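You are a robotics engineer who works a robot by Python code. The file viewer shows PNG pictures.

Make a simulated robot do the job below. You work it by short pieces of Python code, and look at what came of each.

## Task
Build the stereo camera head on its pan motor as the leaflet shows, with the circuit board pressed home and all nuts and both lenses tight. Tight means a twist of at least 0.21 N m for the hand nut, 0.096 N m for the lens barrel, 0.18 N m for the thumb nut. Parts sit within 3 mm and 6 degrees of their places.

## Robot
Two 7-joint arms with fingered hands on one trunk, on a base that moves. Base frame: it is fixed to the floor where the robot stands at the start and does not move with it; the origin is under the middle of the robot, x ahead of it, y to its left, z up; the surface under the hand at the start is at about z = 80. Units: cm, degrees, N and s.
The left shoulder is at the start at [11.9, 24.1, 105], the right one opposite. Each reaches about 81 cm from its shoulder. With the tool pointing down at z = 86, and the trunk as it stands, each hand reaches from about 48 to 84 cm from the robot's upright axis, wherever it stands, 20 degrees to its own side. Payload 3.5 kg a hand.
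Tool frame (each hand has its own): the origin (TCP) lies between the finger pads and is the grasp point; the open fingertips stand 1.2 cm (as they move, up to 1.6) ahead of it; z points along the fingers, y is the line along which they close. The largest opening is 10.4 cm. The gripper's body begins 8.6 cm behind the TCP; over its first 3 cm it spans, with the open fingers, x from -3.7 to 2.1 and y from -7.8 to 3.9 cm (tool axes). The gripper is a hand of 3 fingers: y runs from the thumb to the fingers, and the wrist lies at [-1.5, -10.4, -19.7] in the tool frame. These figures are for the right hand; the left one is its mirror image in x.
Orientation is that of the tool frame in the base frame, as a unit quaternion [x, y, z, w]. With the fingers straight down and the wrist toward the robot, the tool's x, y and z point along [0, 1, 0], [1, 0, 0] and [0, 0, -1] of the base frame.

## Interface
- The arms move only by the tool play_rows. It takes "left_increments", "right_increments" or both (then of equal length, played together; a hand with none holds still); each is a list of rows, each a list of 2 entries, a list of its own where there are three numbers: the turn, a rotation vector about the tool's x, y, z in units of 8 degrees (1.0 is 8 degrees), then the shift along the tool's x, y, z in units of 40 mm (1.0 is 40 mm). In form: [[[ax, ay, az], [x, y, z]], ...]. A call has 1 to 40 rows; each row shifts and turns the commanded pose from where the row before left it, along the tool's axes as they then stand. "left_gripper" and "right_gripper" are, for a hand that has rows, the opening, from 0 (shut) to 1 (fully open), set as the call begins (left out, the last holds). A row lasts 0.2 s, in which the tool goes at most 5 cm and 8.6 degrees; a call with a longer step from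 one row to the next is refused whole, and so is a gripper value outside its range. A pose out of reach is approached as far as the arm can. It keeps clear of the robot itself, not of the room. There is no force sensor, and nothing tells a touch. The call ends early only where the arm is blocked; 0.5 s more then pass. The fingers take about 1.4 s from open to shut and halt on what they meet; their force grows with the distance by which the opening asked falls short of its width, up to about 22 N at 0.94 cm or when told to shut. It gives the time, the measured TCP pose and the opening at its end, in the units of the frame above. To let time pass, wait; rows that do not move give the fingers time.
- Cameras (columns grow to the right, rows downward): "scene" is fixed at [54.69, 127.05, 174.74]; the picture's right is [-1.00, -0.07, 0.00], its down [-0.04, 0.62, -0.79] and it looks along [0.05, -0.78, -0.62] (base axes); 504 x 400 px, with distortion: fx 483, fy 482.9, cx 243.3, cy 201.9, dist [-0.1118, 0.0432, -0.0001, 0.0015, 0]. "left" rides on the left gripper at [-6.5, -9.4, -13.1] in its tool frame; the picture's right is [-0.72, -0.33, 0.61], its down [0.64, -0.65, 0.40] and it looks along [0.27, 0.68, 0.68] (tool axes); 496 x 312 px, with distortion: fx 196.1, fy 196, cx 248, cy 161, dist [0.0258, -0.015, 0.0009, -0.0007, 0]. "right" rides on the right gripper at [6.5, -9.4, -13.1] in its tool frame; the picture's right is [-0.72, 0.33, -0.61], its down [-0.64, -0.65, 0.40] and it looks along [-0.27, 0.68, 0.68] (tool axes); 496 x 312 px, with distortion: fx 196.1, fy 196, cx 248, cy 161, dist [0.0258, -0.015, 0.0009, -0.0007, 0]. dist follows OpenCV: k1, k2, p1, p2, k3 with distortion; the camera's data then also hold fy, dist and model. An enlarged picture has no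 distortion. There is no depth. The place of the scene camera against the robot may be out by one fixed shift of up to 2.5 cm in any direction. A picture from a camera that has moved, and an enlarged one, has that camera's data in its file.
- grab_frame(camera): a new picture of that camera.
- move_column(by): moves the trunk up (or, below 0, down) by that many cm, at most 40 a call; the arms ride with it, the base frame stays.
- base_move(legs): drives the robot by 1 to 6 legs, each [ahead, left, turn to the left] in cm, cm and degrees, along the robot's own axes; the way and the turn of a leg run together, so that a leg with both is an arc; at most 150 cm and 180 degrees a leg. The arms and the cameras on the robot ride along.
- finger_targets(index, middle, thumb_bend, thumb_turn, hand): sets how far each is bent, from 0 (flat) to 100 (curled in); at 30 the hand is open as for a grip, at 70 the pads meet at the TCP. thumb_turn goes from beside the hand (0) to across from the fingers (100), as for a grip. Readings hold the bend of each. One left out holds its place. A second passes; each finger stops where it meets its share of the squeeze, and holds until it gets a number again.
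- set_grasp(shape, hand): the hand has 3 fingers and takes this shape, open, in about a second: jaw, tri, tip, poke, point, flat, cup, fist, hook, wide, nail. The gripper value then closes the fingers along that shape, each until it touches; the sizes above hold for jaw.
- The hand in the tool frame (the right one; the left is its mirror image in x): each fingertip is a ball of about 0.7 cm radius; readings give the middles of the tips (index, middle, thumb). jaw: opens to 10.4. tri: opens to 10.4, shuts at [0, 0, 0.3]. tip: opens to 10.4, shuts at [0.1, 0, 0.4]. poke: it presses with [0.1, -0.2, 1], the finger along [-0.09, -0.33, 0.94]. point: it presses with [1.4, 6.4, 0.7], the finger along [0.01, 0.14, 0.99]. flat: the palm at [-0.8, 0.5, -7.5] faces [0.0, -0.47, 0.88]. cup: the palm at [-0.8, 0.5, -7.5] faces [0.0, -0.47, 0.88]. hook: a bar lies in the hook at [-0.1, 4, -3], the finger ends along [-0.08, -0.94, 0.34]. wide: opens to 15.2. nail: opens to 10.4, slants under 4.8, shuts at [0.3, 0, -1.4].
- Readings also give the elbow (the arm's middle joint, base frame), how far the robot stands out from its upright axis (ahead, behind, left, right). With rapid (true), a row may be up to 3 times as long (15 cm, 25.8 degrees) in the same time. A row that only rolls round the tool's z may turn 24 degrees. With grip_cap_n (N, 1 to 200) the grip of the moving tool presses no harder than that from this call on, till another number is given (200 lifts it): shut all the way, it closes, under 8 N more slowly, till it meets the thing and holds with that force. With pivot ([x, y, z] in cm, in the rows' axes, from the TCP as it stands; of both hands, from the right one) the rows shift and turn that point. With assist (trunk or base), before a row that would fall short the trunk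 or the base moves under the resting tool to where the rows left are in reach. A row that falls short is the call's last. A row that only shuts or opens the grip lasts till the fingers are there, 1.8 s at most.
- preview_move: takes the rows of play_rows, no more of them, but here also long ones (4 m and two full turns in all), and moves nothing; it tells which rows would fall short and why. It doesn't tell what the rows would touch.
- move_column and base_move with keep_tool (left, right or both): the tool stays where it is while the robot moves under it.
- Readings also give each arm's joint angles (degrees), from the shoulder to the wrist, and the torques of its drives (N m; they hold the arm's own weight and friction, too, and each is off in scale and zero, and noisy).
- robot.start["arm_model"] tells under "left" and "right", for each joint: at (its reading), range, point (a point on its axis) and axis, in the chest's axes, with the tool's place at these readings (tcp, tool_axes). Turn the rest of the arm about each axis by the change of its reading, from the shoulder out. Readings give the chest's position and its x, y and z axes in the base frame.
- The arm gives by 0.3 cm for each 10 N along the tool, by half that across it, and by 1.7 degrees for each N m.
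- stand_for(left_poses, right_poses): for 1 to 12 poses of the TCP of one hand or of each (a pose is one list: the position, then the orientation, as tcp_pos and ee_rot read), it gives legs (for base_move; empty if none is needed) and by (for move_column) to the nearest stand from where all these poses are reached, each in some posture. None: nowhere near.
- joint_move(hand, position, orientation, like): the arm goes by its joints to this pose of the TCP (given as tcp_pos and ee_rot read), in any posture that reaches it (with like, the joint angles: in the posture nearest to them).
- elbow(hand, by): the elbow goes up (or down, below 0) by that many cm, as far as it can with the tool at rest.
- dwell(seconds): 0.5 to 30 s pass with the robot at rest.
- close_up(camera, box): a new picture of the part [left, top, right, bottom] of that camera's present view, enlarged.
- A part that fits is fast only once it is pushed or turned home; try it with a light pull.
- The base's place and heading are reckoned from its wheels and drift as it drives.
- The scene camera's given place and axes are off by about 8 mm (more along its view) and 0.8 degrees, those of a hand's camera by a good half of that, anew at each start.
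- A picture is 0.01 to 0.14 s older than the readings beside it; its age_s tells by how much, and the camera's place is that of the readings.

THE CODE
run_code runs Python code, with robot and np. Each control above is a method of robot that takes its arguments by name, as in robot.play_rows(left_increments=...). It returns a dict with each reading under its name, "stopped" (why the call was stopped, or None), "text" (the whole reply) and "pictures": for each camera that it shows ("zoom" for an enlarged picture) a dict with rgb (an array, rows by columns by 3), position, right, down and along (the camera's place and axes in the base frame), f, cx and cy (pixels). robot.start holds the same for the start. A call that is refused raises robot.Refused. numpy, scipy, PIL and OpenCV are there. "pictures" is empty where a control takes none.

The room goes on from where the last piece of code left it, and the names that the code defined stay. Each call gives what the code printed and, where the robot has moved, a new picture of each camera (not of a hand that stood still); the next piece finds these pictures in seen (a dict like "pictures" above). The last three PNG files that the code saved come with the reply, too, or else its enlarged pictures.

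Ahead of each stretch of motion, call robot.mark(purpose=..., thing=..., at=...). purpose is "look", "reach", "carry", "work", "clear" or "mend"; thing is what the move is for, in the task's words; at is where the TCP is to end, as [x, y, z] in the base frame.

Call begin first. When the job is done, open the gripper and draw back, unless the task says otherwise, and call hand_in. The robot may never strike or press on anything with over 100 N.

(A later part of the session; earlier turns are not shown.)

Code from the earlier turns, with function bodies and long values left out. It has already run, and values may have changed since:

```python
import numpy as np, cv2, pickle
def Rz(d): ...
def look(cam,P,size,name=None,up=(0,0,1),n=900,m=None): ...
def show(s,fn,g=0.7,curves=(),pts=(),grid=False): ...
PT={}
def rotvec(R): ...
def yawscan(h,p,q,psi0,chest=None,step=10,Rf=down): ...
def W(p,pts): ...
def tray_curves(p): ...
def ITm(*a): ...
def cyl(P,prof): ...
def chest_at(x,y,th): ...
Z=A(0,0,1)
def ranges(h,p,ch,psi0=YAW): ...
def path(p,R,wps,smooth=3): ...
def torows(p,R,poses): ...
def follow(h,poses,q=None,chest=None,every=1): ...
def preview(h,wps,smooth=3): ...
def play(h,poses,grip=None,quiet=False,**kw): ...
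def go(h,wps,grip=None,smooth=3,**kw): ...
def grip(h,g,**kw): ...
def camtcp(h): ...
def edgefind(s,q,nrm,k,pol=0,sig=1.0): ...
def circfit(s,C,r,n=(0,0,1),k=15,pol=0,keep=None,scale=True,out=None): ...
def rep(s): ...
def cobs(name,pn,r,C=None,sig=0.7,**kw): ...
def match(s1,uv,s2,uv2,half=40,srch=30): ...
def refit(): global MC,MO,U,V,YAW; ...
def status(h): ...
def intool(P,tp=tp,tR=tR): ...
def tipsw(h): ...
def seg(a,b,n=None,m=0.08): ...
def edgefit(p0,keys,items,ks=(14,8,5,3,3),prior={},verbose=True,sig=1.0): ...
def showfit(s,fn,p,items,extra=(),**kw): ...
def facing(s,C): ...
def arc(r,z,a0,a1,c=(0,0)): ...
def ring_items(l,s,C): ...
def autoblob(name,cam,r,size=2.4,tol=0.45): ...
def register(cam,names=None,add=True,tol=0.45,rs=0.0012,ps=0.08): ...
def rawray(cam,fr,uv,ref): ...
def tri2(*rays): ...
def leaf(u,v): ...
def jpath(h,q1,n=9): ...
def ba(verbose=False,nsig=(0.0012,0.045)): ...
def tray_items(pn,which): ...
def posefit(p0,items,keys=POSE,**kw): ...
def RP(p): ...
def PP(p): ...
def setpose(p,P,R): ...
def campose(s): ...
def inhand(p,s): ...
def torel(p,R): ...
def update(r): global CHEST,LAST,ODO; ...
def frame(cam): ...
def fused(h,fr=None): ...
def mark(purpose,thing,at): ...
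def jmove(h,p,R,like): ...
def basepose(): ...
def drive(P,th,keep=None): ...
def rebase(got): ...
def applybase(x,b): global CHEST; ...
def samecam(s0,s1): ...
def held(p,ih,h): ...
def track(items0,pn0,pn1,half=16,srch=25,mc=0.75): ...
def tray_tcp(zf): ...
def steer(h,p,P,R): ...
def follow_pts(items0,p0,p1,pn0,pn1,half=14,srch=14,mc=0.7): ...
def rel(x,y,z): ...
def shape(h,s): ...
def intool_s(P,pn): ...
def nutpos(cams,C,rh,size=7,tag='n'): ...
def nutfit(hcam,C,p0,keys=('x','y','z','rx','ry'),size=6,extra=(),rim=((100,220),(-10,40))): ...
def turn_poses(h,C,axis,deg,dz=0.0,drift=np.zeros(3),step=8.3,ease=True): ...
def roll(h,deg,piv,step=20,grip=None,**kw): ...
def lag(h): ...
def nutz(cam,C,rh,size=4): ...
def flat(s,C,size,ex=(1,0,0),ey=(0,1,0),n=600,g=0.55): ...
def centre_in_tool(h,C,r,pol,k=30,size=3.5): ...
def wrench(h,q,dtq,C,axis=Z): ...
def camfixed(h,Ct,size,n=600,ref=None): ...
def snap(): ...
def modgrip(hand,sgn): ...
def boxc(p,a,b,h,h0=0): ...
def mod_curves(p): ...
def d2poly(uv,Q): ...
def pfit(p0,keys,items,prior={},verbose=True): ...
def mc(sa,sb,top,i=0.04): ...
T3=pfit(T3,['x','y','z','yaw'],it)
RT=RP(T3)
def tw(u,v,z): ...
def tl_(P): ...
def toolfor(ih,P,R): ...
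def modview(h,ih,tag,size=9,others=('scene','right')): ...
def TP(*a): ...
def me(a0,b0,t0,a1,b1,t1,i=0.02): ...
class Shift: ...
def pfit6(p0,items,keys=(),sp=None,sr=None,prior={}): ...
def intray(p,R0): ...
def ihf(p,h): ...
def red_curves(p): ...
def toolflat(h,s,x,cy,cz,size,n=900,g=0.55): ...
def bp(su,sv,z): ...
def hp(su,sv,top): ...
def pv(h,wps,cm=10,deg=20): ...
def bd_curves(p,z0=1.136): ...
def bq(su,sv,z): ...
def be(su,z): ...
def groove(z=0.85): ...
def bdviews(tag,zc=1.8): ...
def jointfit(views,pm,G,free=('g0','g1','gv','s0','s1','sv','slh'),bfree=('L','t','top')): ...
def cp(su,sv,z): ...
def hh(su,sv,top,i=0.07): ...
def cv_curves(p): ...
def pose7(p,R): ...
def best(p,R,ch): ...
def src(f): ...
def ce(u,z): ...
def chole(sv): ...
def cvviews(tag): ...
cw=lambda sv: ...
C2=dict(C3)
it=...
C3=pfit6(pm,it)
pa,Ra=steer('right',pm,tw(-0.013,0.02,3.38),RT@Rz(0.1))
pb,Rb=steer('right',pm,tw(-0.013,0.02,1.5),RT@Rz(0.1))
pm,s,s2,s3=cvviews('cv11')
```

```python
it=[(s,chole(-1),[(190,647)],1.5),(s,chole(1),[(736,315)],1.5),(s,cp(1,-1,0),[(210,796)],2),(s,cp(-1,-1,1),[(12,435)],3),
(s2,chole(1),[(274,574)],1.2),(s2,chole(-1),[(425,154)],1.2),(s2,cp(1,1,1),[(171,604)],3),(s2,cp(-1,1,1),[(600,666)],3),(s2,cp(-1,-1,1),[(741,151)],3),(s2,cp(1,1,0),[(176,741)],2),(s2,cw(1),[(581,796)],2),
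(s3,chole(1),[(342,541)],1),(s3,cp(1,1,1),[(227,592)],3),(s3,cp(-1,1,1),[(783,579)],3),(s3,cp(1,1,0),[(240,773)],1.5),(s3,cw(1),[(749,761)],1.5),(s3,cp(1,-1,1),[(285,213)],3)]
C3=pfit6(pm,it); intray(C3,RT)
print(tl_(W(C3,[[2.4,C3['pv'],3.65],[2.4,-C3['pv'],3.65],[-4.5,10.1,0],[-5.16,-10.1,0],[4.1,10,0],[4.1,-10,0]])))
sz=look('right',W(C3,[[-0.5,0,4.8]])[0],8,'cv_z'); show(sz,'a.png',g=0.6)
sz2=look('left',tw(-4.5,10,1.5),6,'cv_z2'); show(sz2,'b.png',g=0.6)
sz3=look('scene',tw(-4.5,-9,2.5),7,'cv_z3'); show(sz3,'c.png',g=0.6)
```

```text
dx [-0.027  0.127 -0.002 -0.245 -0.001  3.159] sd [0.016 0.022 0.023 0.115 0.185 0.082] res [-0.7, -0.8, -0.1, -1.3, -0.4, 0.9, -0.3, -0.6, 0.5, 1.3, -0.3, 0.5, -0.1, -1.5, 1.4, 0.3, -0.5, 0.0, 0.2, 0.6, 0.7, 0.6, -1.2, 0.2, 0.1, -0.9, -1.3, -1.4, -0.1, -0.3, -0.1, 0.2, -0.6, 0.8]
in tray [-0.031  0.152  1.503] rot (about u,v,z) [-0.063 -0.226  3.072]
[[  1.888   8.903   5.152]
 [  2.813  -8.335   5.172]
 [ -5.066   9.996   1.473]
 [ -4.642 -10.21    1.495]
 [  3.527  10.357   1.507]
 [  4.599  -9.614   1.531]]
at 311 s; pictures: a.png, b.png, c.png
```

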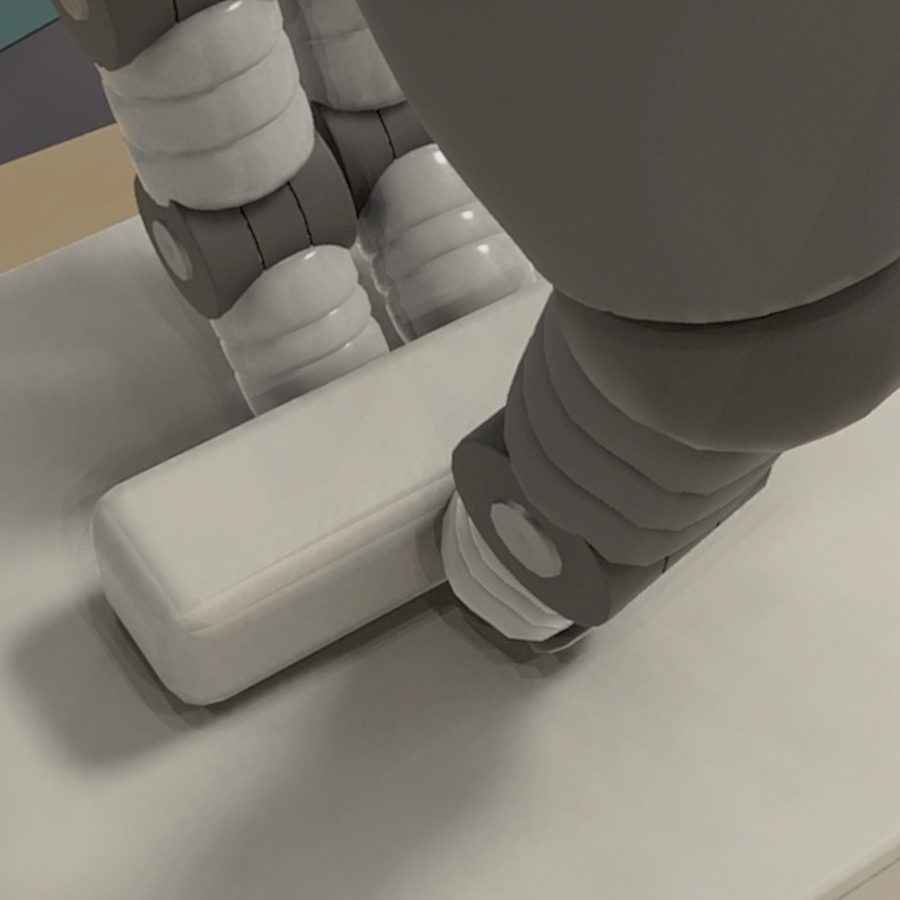

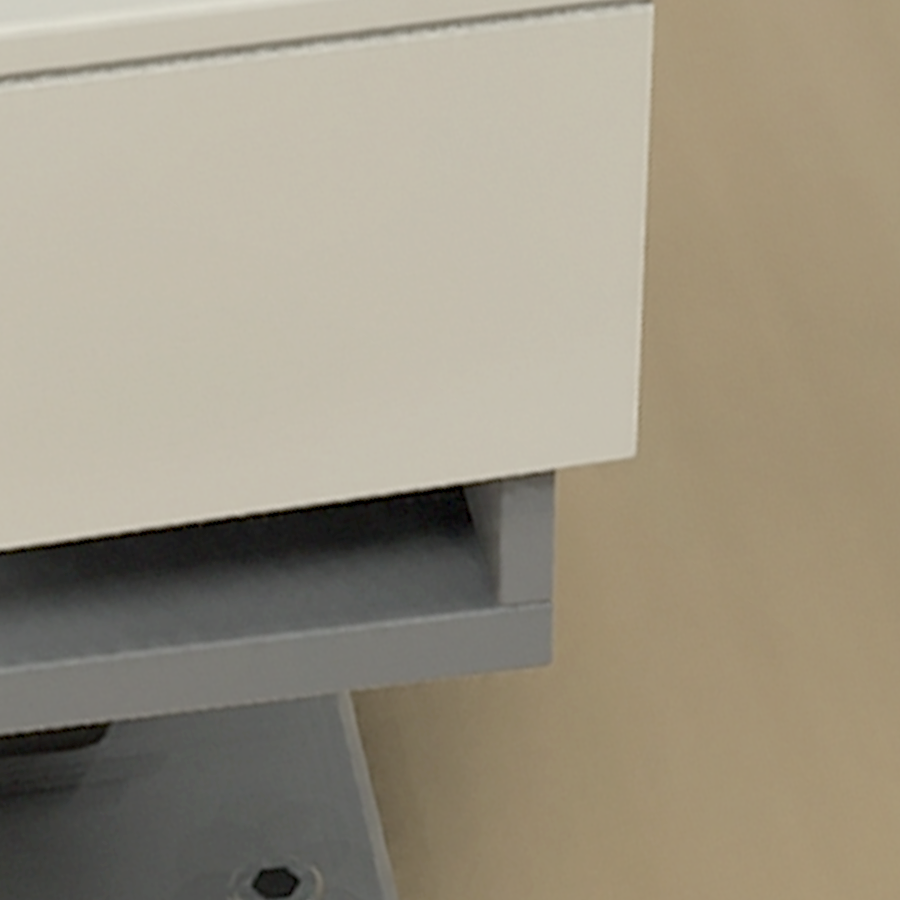

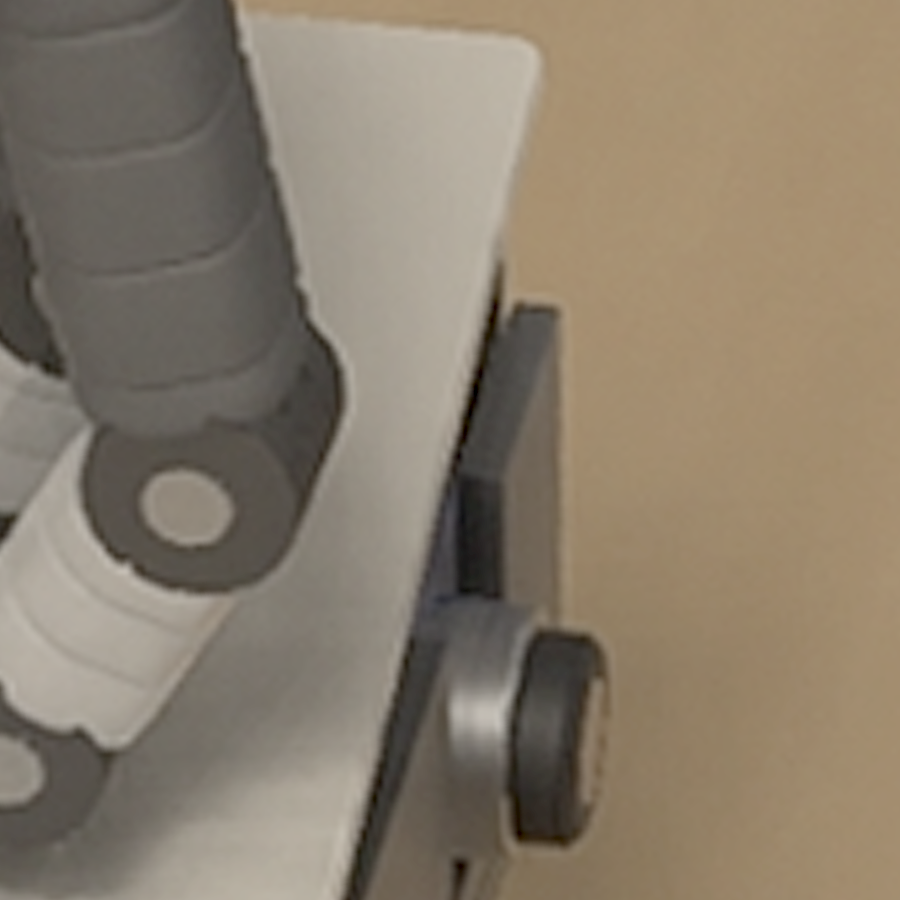

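```python
ihF=ihf(C3,'right')
pa,Ra=steer('right',C3,tw(-0.013,0.0,1.45),RT@Rz(0.0))
go('right',[(pa,Ra,0.05,0.45)])
pm,s,s2,s3=cvviews('cv12')
print(tl_(W(pm,[[2.4,pm['pv'],3.65],[2.4,-pm['pv'],3.65]])))
```

```text
right t=313.0 stop=None cmd=[59.088 16.536 94.786] real-cmd=[-0.154  0.126  0.055] rot=[-0.079 -0.197  0.243] gap=1.34 bend=[66.0, 66.0, 64.0, 100.0]
   tips=[[0.47, 1.34, 0.45], [-1.19, 1.26, 0.31], [0.01, -1.38, 0.16]] q=[ 117.3    4.6  -88.9   71.2  136.3 -108.1 -103.9] tq=[15.82  1.11  7.06 -0.71  0.6  -0.28  0.11]
register l129 shift [-0.018 -0.021 -0.048] rot [ 0.013 -0.012 -0.062] {'sFL': [0.01, 0.02], 'sBL': [0.0, -0.01], 'tnL': [0.0, -0.01]}
register r130 shift [-0.044  0.039 -0.07 ] rot [-0.002  0.014 -0.02 ] {'sBR': [0.01, -0.02], 'sBL': [0.0, 0.02]}
in tray [-0.009  0.003  1.442] rot (about u,v,z) [-0.171 -0.11   0.026]
[[ 2.38   8.646  5.071]
 [ 2.387 -8.617  5.123]]
at 313 s; pictures: scene, right, a.png, b.png, c.png
```

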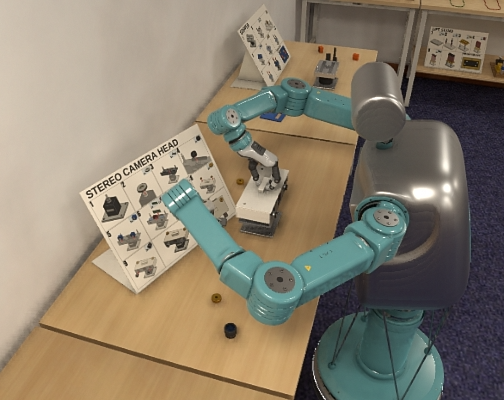

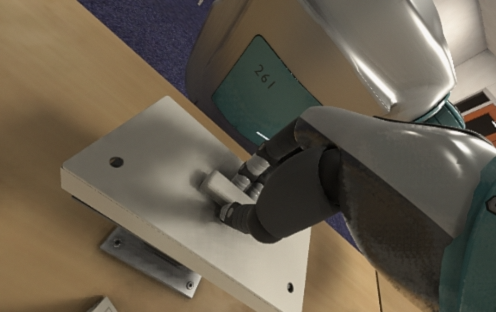

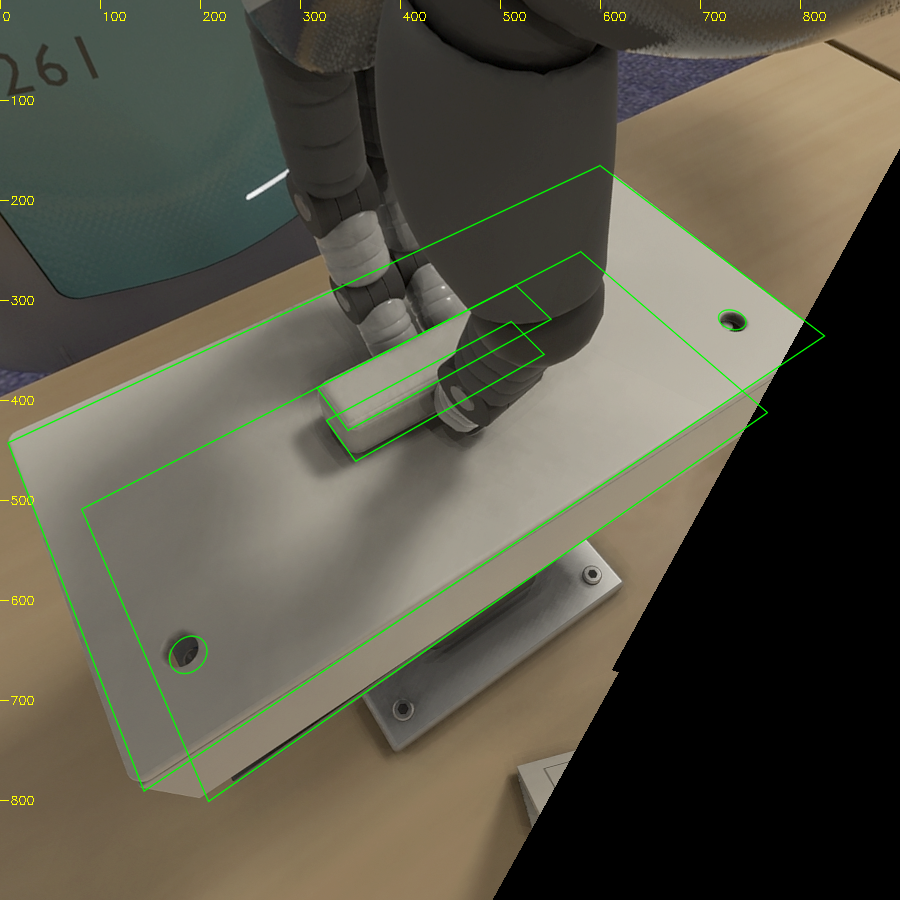

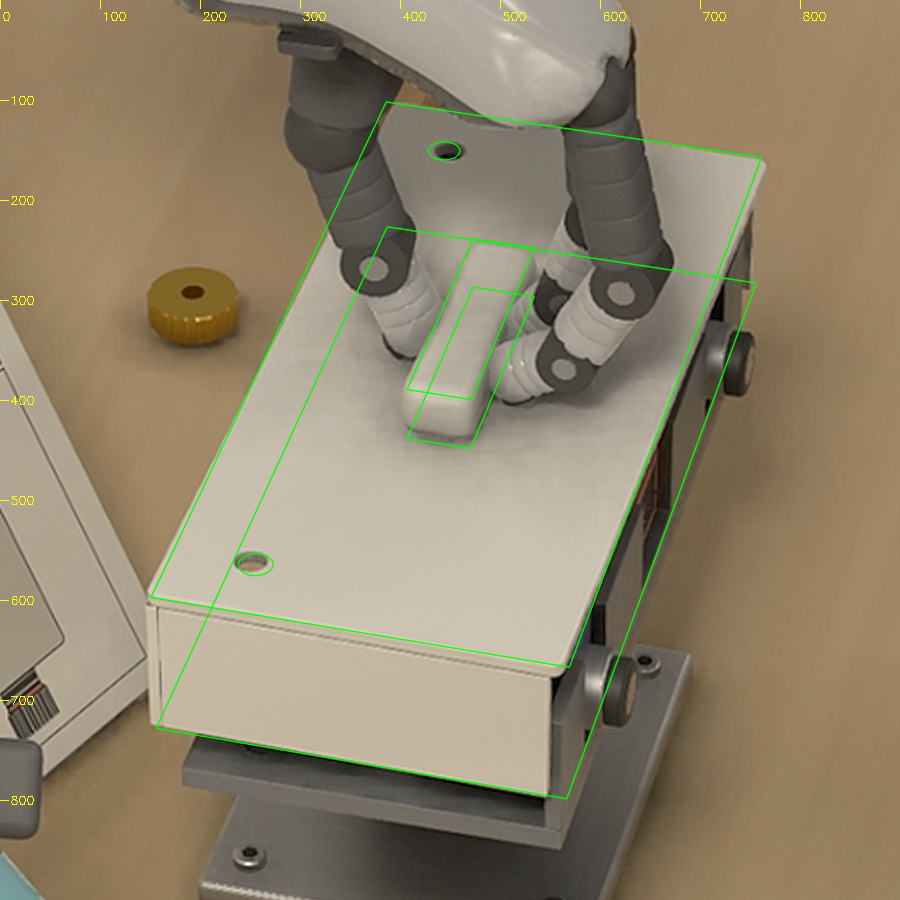

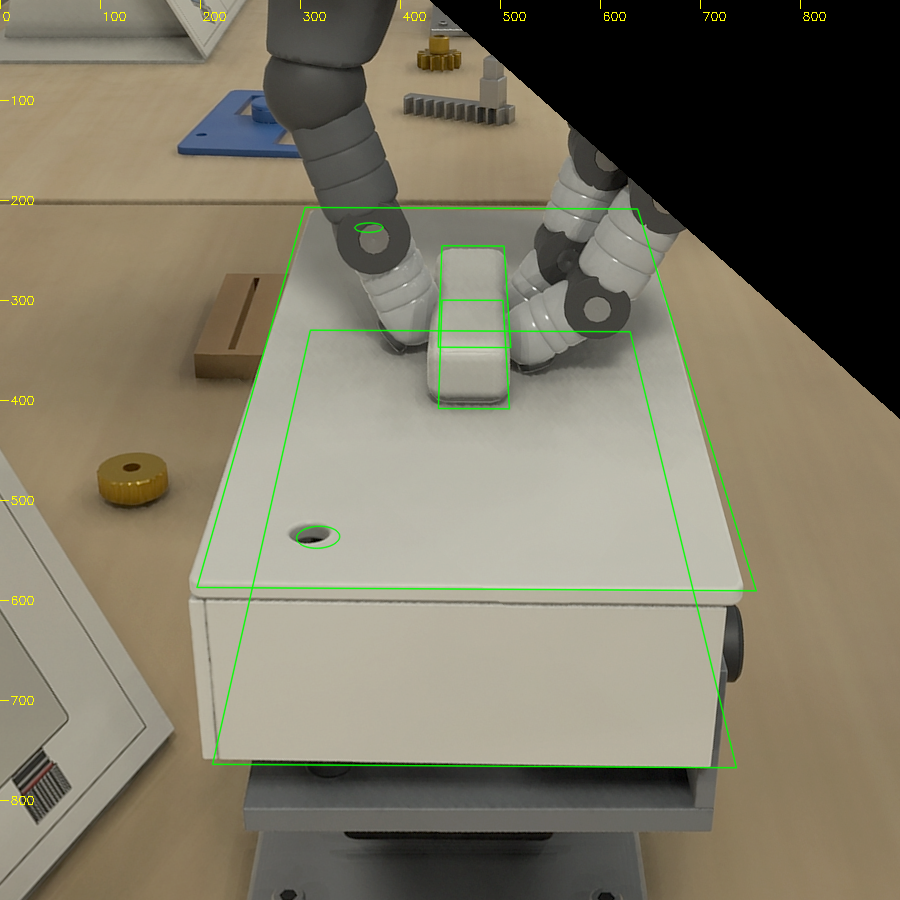

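```python
it=[(s,chole(-1),[(181,651)],1.5),(s,chole(1),[(733,322)],1.5),(s,cp(1,-1,0),[(200,797)],2),
(s2,chole(1),[(250,563)],1.2),(s2,chole(-1),[(448,151)],1.2),(s2,cp(1,1,0),[(151,724)],2),(s2,cw(1),[(549,796)],2),
(s3,chole(1),[(310,534)],1),(s3,cp(1,1,0),[(203,758)],1.5),(s3,cw(1),[(711,767)],1.5)]
C3=pfit6(pm,it,sr=1.5); intray(C3,RT); ihF=ihf(C3,'right')
yaw_e=(RT.T@np.degrees(rotvec(RP(C3)@RT.T)))[2]
pa,Ra=steer('right',C3,tw(-0.013,0.0,1.36),RT@Rz(0.2*yaw_e))
go('right',[(pa,Ra,0.05,0.25),(pa-Z*0.6,Ra,0.15,0.3)])
pm,s,s2,s3=cvviews('cv13')
```

```text
dx [-0.008 -0.039 -0.001  0.101  0.096 -0.916] sd [0.019 0.023 0.028 0.15  0.21  0.098] res [-0.8, -0.3, -0.4, -0.9, -0.8, -0.3, -0.2, 1.8, -1.2, 0.9, 0.3, 0.3, 1.5, 0.4, -0.3, -0.0, -0.8, -1.2, -0.3, -0.4, 0.1, 0.1, -0.6]
in tray [-0.009 -0.037  1.441] rot (about u,v,z) [-0.093  0.006 -0.891]
right t=315.0 stop=None cmd=[59.092 16.56  94.104] real-cmd=[-0.15   0.126  0.064] rot=[-0.132 -0.096  0.086] gap=1.34 bend=[66.0, 66.0, 64.0, 100.0]
   tips=[[0.47, 1.34, 0.45], [-1.19, 1.26, 0.31], [0.01, -1.38, 0.16]] q=[ 116.5    4.5  -89.    71.4  135.5 -107.9 -104.5] tq=[15.86  1.77  7.16 -0.38  0.55 -0.21  0.06]
register l131 shift [-0.015 -0.021 -0.043] rot [ 0.011 -0.013 -0.061] {'sFL': [0.01, 0.02], 'sBL': [0.0, -0.01], 'tnL': [0.0, -0.01]}
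register r132 shift [-0.023  0.032 -0.077] rot [-0.006  0.007 -0.023] {'sBR': [0.01, -0.02], 'sBL': [0.0, 0.03]}
in tray [-0.016 -0.006  0.768] rot (about u,v,z) [-0.076  0.088 -0.335]
at 315 s; pictures: scene, right, a.png, b.png, c.png
```

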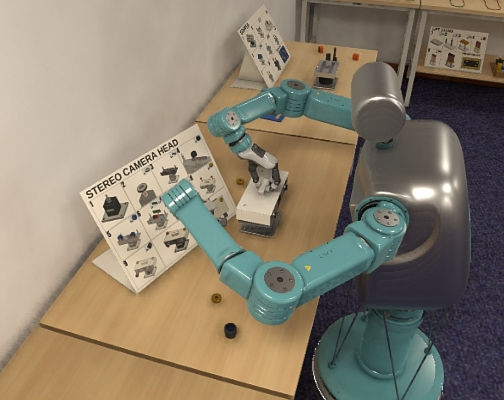

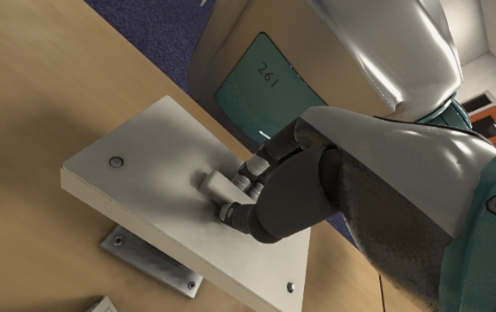

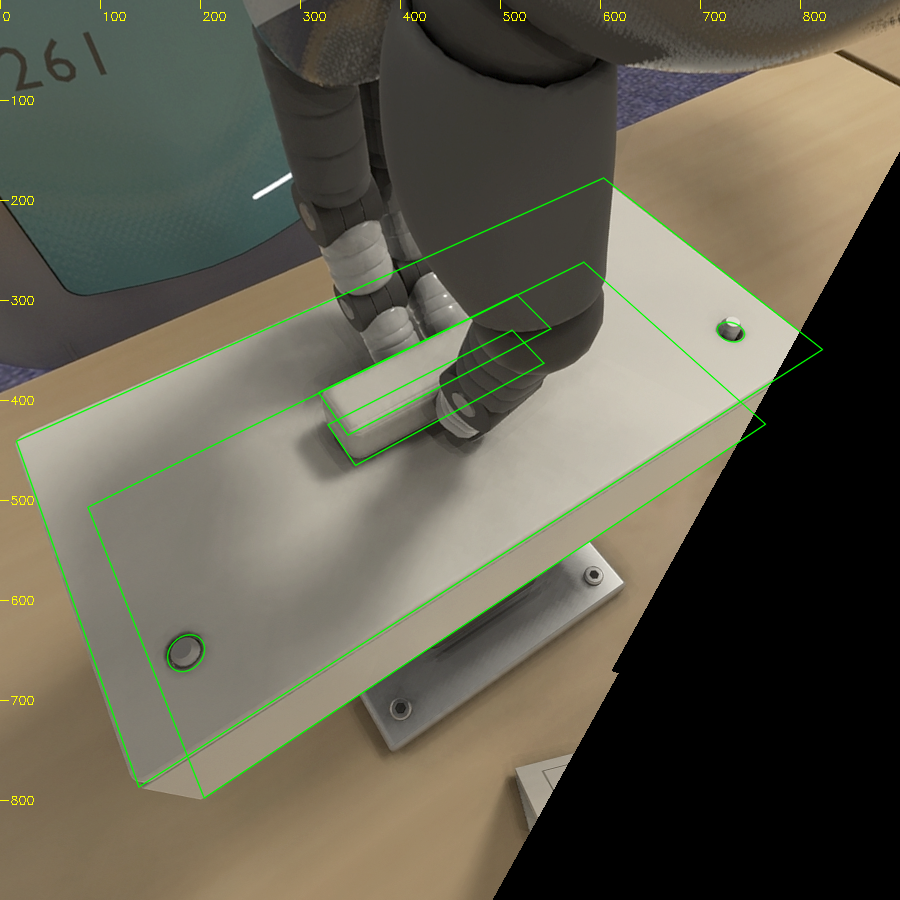

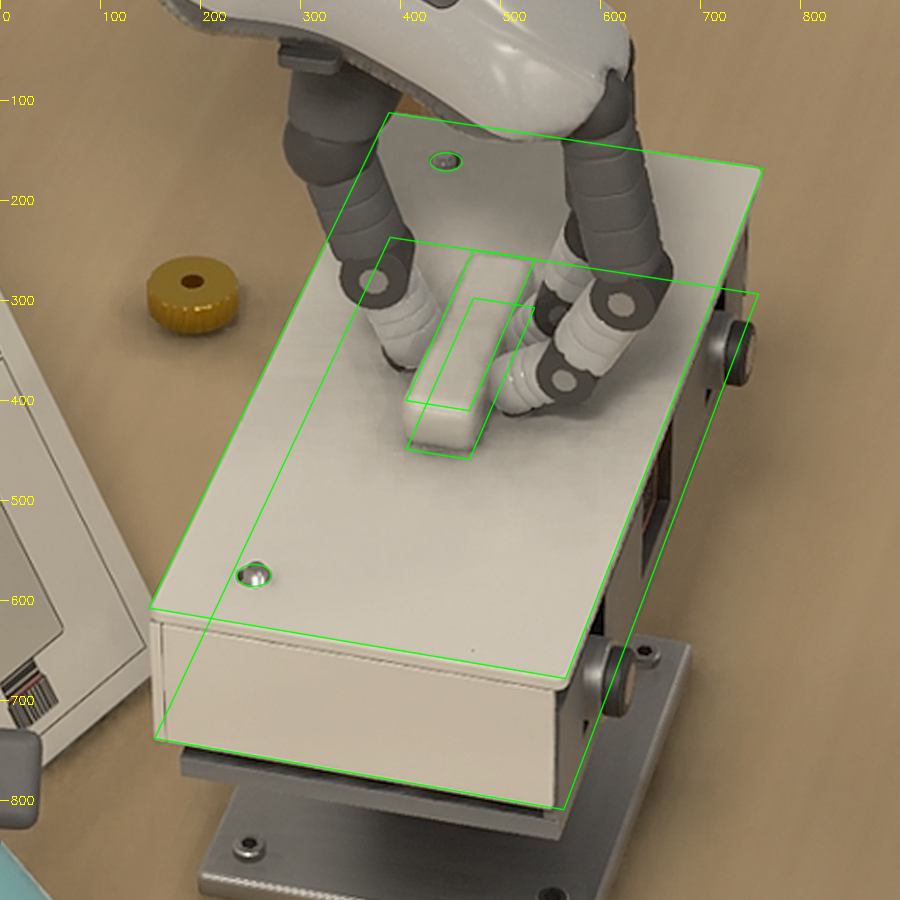

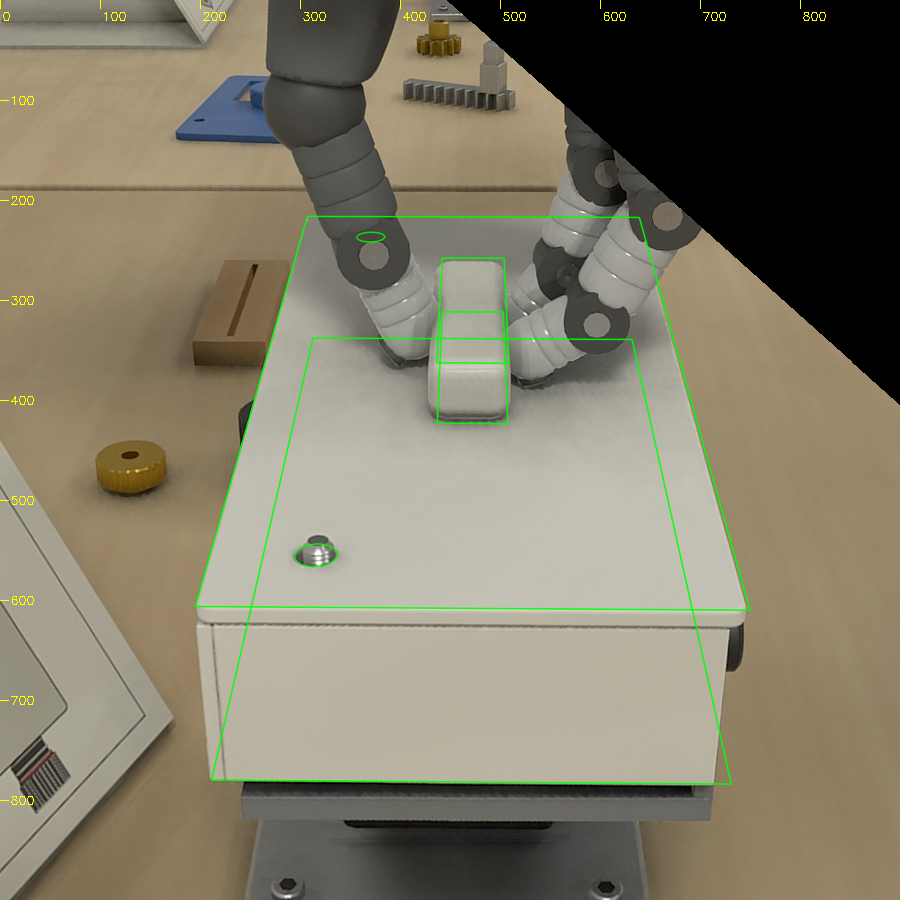

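```python
pa,Ra=steer('right',pm,tw(-0.013,0.0,-0.47),RT@Rz(-0.1))
go('right',[(pa,Ra,0.22,0.3)])
intray(held(C2,ihF,'right'),RT)
mark('clear','cover',pa)
grip('right',0.34)
pm,s,s2,s3=cvviews('cv14')
pm=setpose(C2,tw(-0.013,0,-0.42),RT)
show(s3,'c.png',grid=True,g=0.7,curves=cv_curves(pm)); show(s2,'b.png',grid=True,g=0.7,curves=cv_curves(pm)); show(s,'a.png',grid=True,g=0.7,curves=cv_curves(pm))
```

```text
right t=316.8 stop=None cmd=[59.087 16.559 92.865] real-cmd=[-0.165  0.139  0.247] rot=[-0.221 -0.059  0.336] gap=1.38 bend=[66.0, 67.0, 64.0, 100.0]
   tips=[[0.52, 1.19, 0.37], [-1.18, 1.33, 0.2], [-0.01, -1.45, 0.28]] q=[ 115.3    4.6  -89.3   72.   134.3 -107.3 -105.1] tq=[13.01  1.06  5.44  0.05  0.23  0.05 -0.01]
in tray [-0.032  0.004 -0.287] rot (about u,v,z) [-0.095  0.018  0.15 ]
right t=318.6 stop=None cmd=[59.087 16.559 92.865] real-cmd=[-0.153  0.141  0.237] rot=[-0.23  -0.148  0.386] gap=3.8 bend=[57.0, 58.0, 55.0, 100.0]
   tips=[[0.6, 2.43, 0.31], [-1.07, 2.27, 0.42], [-0.02, -2.52, 0.16]] q=[ 115.3    4.6  -89.2   72.1  134.2 -107.3 -105.1] tq=[14.06  0.93  5.2  -0.19  0.42 -0.11 -0.01]
register l131 shift [-0.02  -0.018 -0.038] rot [ 0.01  -0.01  -0.063] {'sFL': [0.01, 0.01], 'sBL': [0.0, -0.01], 'tnL': [0.0, -0.01]}
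register r133 shift [-0.015  0.034 -0.079] rot [-0.007  0.004 -0.028] {'sBR': [0.01, -0.02], 'sBL': [0.01, 0.03]}
in tray [-0.013  0.01  -0.298] rot (about u,v,z) [-0.085 -0.071  0.2  ]
at 319 s; pictures: scene, right, c.png, b.png, a.png
```

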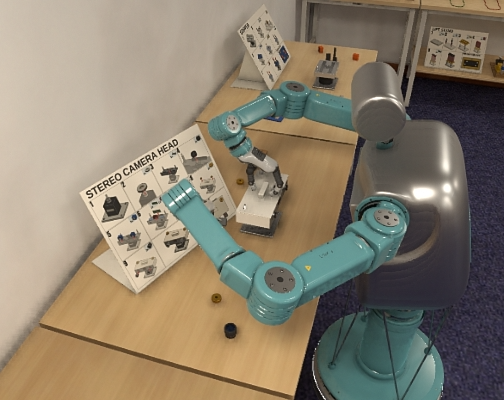

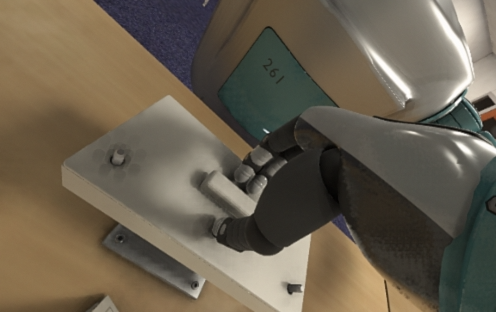

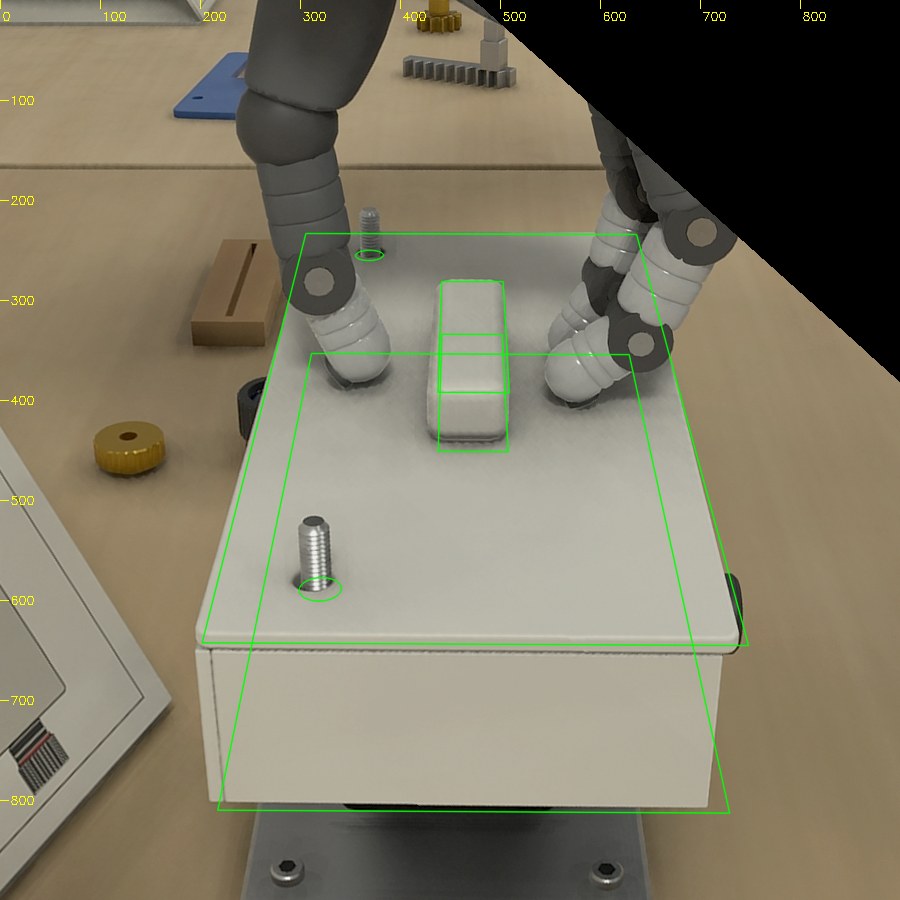

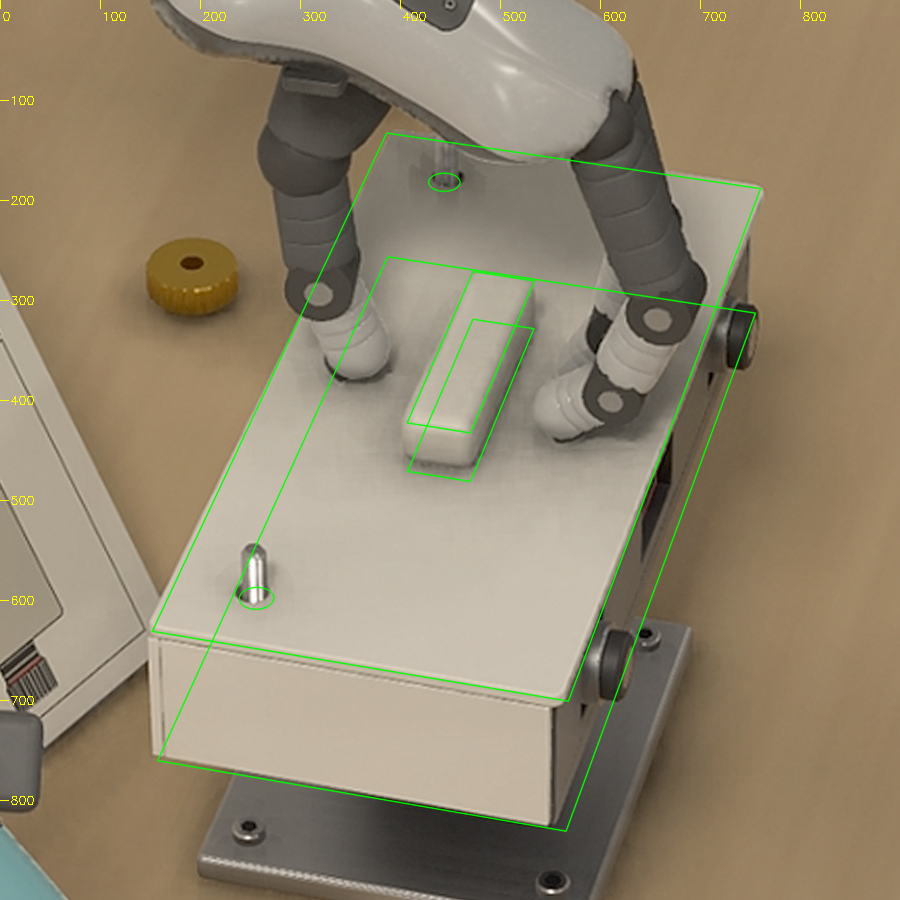

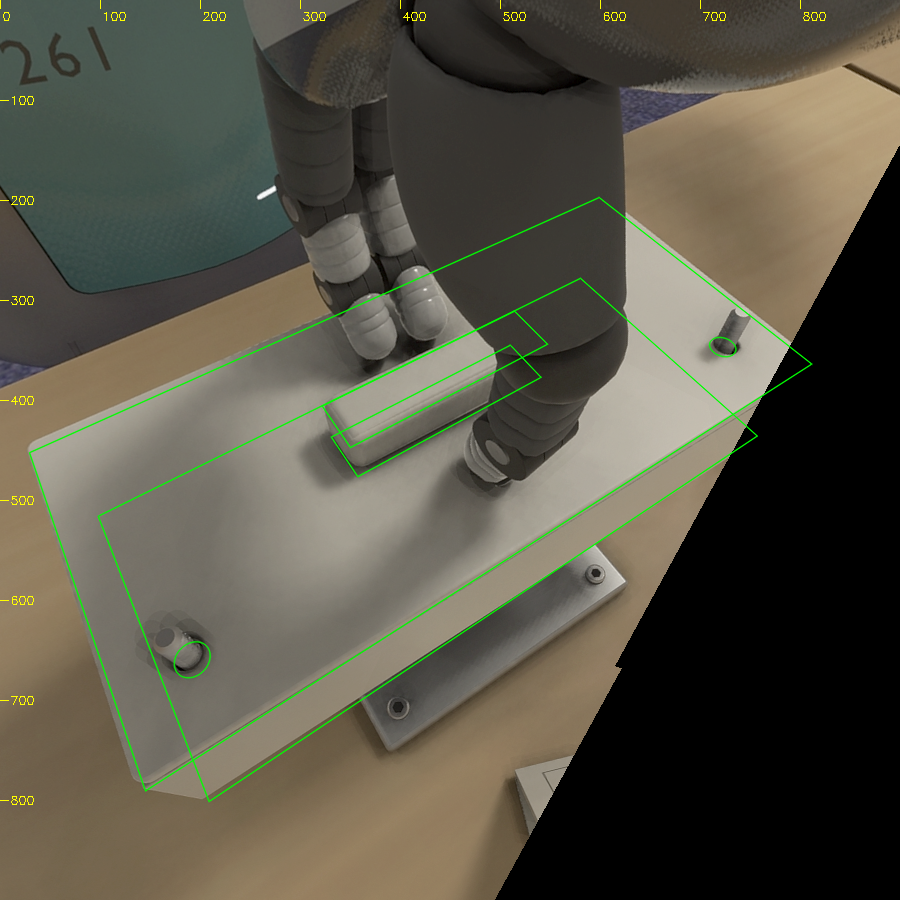

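```python
for f in (roll,turn_poses,yawscan,nutpos,nutz,lag,wrench,centre_in_tool,circfit): src(f)
SR,SL=tw(T3['pu'],-T3['pv'],0),tw(T3['pu'],T3['pv'],0)
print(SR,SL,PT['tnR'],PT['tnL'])
s3=look('left',PT['tnR']-Z*0.5,4.5,'tnR_l'); show(s3,'a.png',grid=True,g=0.6)
s2=look('scene',PT['tnR']-Z*0.5,4.5,'tnR_s'); show(s2,'b.png',grid=True,g=0.6)
s4=look('left',PT['tnL']-Z*0.5,4.5,'tnL_l'); show(s4,'c.png',grid=True,g=0.6)
```

```text
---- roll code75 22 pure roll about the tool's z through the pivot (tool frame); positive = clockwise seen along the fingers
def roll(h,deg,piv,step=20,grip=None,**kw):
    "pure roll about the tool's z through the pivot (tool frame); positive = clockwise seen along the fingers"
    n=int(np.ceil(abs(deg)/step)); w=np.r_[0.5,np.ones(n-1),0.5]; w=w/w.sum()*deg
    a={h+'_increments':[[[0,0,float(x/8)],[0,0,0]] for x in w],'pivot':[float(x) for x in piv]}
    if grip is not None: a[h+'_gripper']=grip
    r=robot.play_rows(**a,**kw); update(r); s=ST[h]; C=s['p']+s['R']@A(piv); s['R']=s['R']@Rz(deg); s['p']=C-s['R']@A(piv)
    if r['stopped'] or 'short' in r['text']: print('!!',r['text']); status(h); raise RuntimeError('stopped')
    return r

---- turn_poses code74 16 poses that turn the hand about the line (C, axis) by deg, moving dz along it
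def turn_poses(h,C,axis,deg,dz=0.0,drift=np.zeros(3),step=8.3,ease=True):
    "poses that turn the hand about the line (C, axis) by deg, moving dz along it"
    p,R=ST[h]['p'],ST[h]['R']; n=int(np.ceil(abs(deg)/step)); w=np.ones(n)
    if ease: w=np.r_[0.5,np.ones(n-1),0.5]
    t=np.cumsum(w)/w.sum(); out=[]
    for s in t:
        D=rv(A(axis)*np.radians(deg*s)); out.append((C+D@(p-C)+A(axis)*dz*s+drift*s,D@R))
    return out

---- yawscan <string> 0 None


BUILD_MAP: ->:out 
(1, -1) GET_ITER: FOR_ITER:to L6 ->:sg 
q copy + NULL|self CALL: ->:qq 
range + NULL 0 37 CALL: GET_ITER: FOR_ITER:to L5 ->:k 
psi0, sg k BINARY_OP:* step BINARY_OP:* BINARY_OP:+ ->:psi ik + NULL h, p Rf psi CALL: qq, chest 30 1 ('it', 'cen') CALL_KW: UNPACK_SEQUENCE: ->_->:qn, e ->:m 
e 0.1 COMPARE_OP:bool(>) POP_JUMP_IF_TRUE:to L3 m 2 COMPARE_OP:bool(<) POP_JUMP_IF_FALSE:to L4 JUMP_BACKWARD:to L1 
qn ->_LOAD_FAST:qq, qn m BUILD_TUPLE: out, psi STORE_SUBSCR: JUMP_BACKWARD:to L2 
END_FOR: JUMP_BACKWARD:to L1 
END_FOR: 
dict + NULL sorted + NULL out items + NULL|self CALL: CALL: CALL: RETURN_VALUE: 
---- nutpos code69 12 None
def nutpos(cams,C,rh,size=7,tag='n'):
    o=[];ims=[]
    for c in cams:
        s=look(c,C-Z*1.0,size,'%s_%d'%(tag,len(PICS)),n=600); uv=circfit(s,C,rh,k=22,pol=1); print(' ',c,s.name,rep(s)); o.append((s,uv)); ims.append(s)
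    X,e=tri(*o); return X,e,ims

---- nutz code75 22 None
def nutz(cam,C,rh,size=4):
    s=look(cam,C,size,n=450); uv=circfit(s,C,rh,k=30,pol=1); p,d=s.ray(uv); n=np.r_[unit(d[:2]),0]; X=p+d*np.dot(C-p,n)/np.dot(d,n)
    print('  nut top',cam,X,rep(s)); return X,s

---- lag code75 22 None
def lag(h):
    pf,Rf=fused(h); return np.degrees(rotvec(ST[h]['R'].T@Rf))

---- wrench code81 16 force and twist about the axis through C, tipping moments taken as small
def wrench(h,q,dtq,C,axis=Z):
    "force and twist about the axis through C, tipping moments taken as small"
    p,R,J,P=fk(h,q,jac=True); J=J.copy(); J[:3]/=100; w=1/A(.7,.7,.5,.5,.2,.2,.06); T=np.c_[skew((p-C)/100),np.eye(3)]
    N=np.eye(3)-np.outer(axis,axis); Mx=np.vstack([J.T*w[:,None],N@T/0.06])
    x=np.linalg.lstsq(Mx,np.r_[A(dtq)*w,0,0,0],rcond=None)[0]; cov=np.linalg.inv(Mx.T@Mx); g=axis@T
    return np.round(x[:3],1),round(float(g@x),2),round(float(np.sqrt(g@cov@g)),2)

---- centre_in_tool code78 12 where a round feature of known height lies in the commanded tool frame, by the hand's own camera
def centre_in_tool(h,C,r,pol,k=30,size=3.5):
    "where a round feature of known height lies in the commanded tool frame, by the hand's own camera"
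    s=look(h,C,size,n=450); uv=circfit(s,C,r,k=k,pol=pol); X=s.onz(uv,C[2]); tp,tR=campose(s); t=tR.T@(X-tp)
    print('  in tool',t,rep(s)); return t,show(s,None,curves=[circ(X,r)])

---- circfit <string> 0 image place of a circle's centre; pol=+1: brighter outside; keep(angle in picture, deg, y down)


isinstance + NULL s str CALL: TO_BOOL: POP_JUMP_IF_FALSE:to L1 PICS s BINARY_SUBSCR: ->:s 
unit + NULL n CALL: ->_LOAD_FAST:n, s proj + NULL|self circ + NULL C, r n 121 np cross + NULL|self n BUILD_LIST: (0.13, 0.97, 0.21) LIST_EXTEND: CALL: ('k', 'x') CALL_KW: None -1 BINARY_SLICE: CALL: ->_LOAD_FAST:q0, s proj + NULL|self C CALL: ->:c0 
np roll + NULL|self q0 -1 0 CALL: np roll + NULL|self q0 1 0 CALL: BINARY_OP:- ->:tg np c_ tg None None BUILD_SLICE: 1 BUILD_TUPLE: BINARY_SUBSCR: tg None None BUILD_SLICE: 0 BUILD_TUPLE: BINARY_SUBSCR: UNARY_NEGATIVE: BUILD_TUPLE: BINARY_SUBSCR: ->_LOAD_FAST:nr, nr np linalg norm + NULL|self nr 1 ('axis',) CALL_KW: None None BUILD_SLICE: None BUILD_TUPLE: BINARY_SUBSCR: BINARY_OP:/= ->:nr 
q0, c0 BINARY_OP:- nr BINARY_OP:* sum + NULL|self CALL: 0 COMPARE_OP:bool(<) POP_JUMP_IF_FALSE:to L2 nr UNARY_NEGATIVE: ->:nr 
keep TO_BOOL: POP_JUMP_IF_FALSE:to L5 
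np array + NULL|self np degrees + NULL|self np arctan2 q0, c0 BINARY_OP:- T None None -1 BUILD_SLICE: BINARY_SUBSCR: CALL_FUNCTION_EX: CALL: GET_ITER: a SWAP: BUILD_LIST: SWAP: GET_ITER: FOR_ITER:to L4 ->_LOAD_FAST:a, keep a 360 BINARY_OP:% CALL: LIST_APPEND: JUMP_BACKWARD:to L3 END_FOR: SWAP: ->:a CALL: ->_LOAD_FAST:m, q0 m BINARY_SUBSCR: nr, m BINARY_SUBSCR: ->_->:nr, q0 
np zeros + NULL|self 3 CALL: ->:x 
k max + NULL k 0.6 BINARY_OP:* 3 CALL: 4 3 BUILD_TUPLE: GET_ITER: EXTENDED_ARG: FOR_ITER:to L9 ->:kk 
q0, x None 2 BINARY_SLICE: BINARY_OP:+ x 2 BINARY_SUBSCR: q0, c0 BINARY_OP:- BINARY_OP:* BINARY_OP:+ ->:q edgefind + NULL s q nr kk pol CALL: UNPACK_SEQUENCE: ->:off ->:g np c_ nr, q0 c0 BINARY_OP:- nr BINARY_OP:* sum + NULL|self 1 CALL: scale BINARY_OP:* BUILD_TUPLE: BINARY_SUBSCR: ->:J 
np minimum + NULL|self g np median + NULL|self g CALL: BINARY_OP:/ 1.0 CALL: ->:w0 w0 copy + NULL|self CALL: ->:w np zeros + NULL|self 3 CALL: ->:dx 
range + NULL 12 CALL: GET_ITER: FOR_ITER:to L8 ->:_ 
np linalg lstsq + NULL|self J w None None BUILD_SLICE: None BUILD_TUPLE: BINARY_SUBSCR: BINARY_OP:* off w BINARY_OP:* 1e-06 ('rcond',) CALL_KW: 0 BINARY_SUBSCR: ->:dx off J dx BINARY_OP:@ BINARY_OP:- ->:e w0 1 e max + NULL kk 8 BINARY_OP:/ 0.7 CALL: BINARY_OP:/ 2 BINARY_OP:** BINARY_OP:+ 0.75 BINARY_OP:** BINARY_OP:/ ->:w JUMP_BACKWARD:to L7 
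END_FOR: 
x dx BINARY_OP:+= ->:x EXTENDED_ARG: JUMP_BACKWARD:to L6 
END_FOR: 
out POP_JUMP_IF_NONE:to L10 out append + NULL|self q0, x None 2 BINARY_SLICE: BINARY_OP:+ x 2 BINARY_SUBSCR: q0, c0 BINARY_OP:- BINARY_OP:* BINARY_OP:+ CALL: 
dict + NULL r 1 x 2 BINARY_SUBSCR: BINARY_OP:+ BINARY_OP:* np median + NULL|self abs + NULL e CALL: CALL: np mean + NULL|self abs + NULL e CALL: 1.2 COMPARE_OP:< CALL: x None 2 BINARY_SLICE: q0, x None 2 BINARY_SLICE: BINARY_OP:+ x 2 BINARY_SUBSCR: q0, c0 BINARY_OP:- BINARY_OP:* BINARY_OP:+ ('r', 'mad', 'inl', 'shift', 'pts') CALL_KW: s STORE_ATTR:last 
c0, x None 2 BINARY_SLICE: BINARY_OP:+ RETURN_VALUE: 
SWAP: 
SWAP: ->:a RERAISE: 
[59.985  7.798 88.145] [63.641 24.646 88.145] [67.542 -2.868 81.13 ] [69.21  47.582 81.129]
at 319 s; pictures: a.png, b.png, c.png
```

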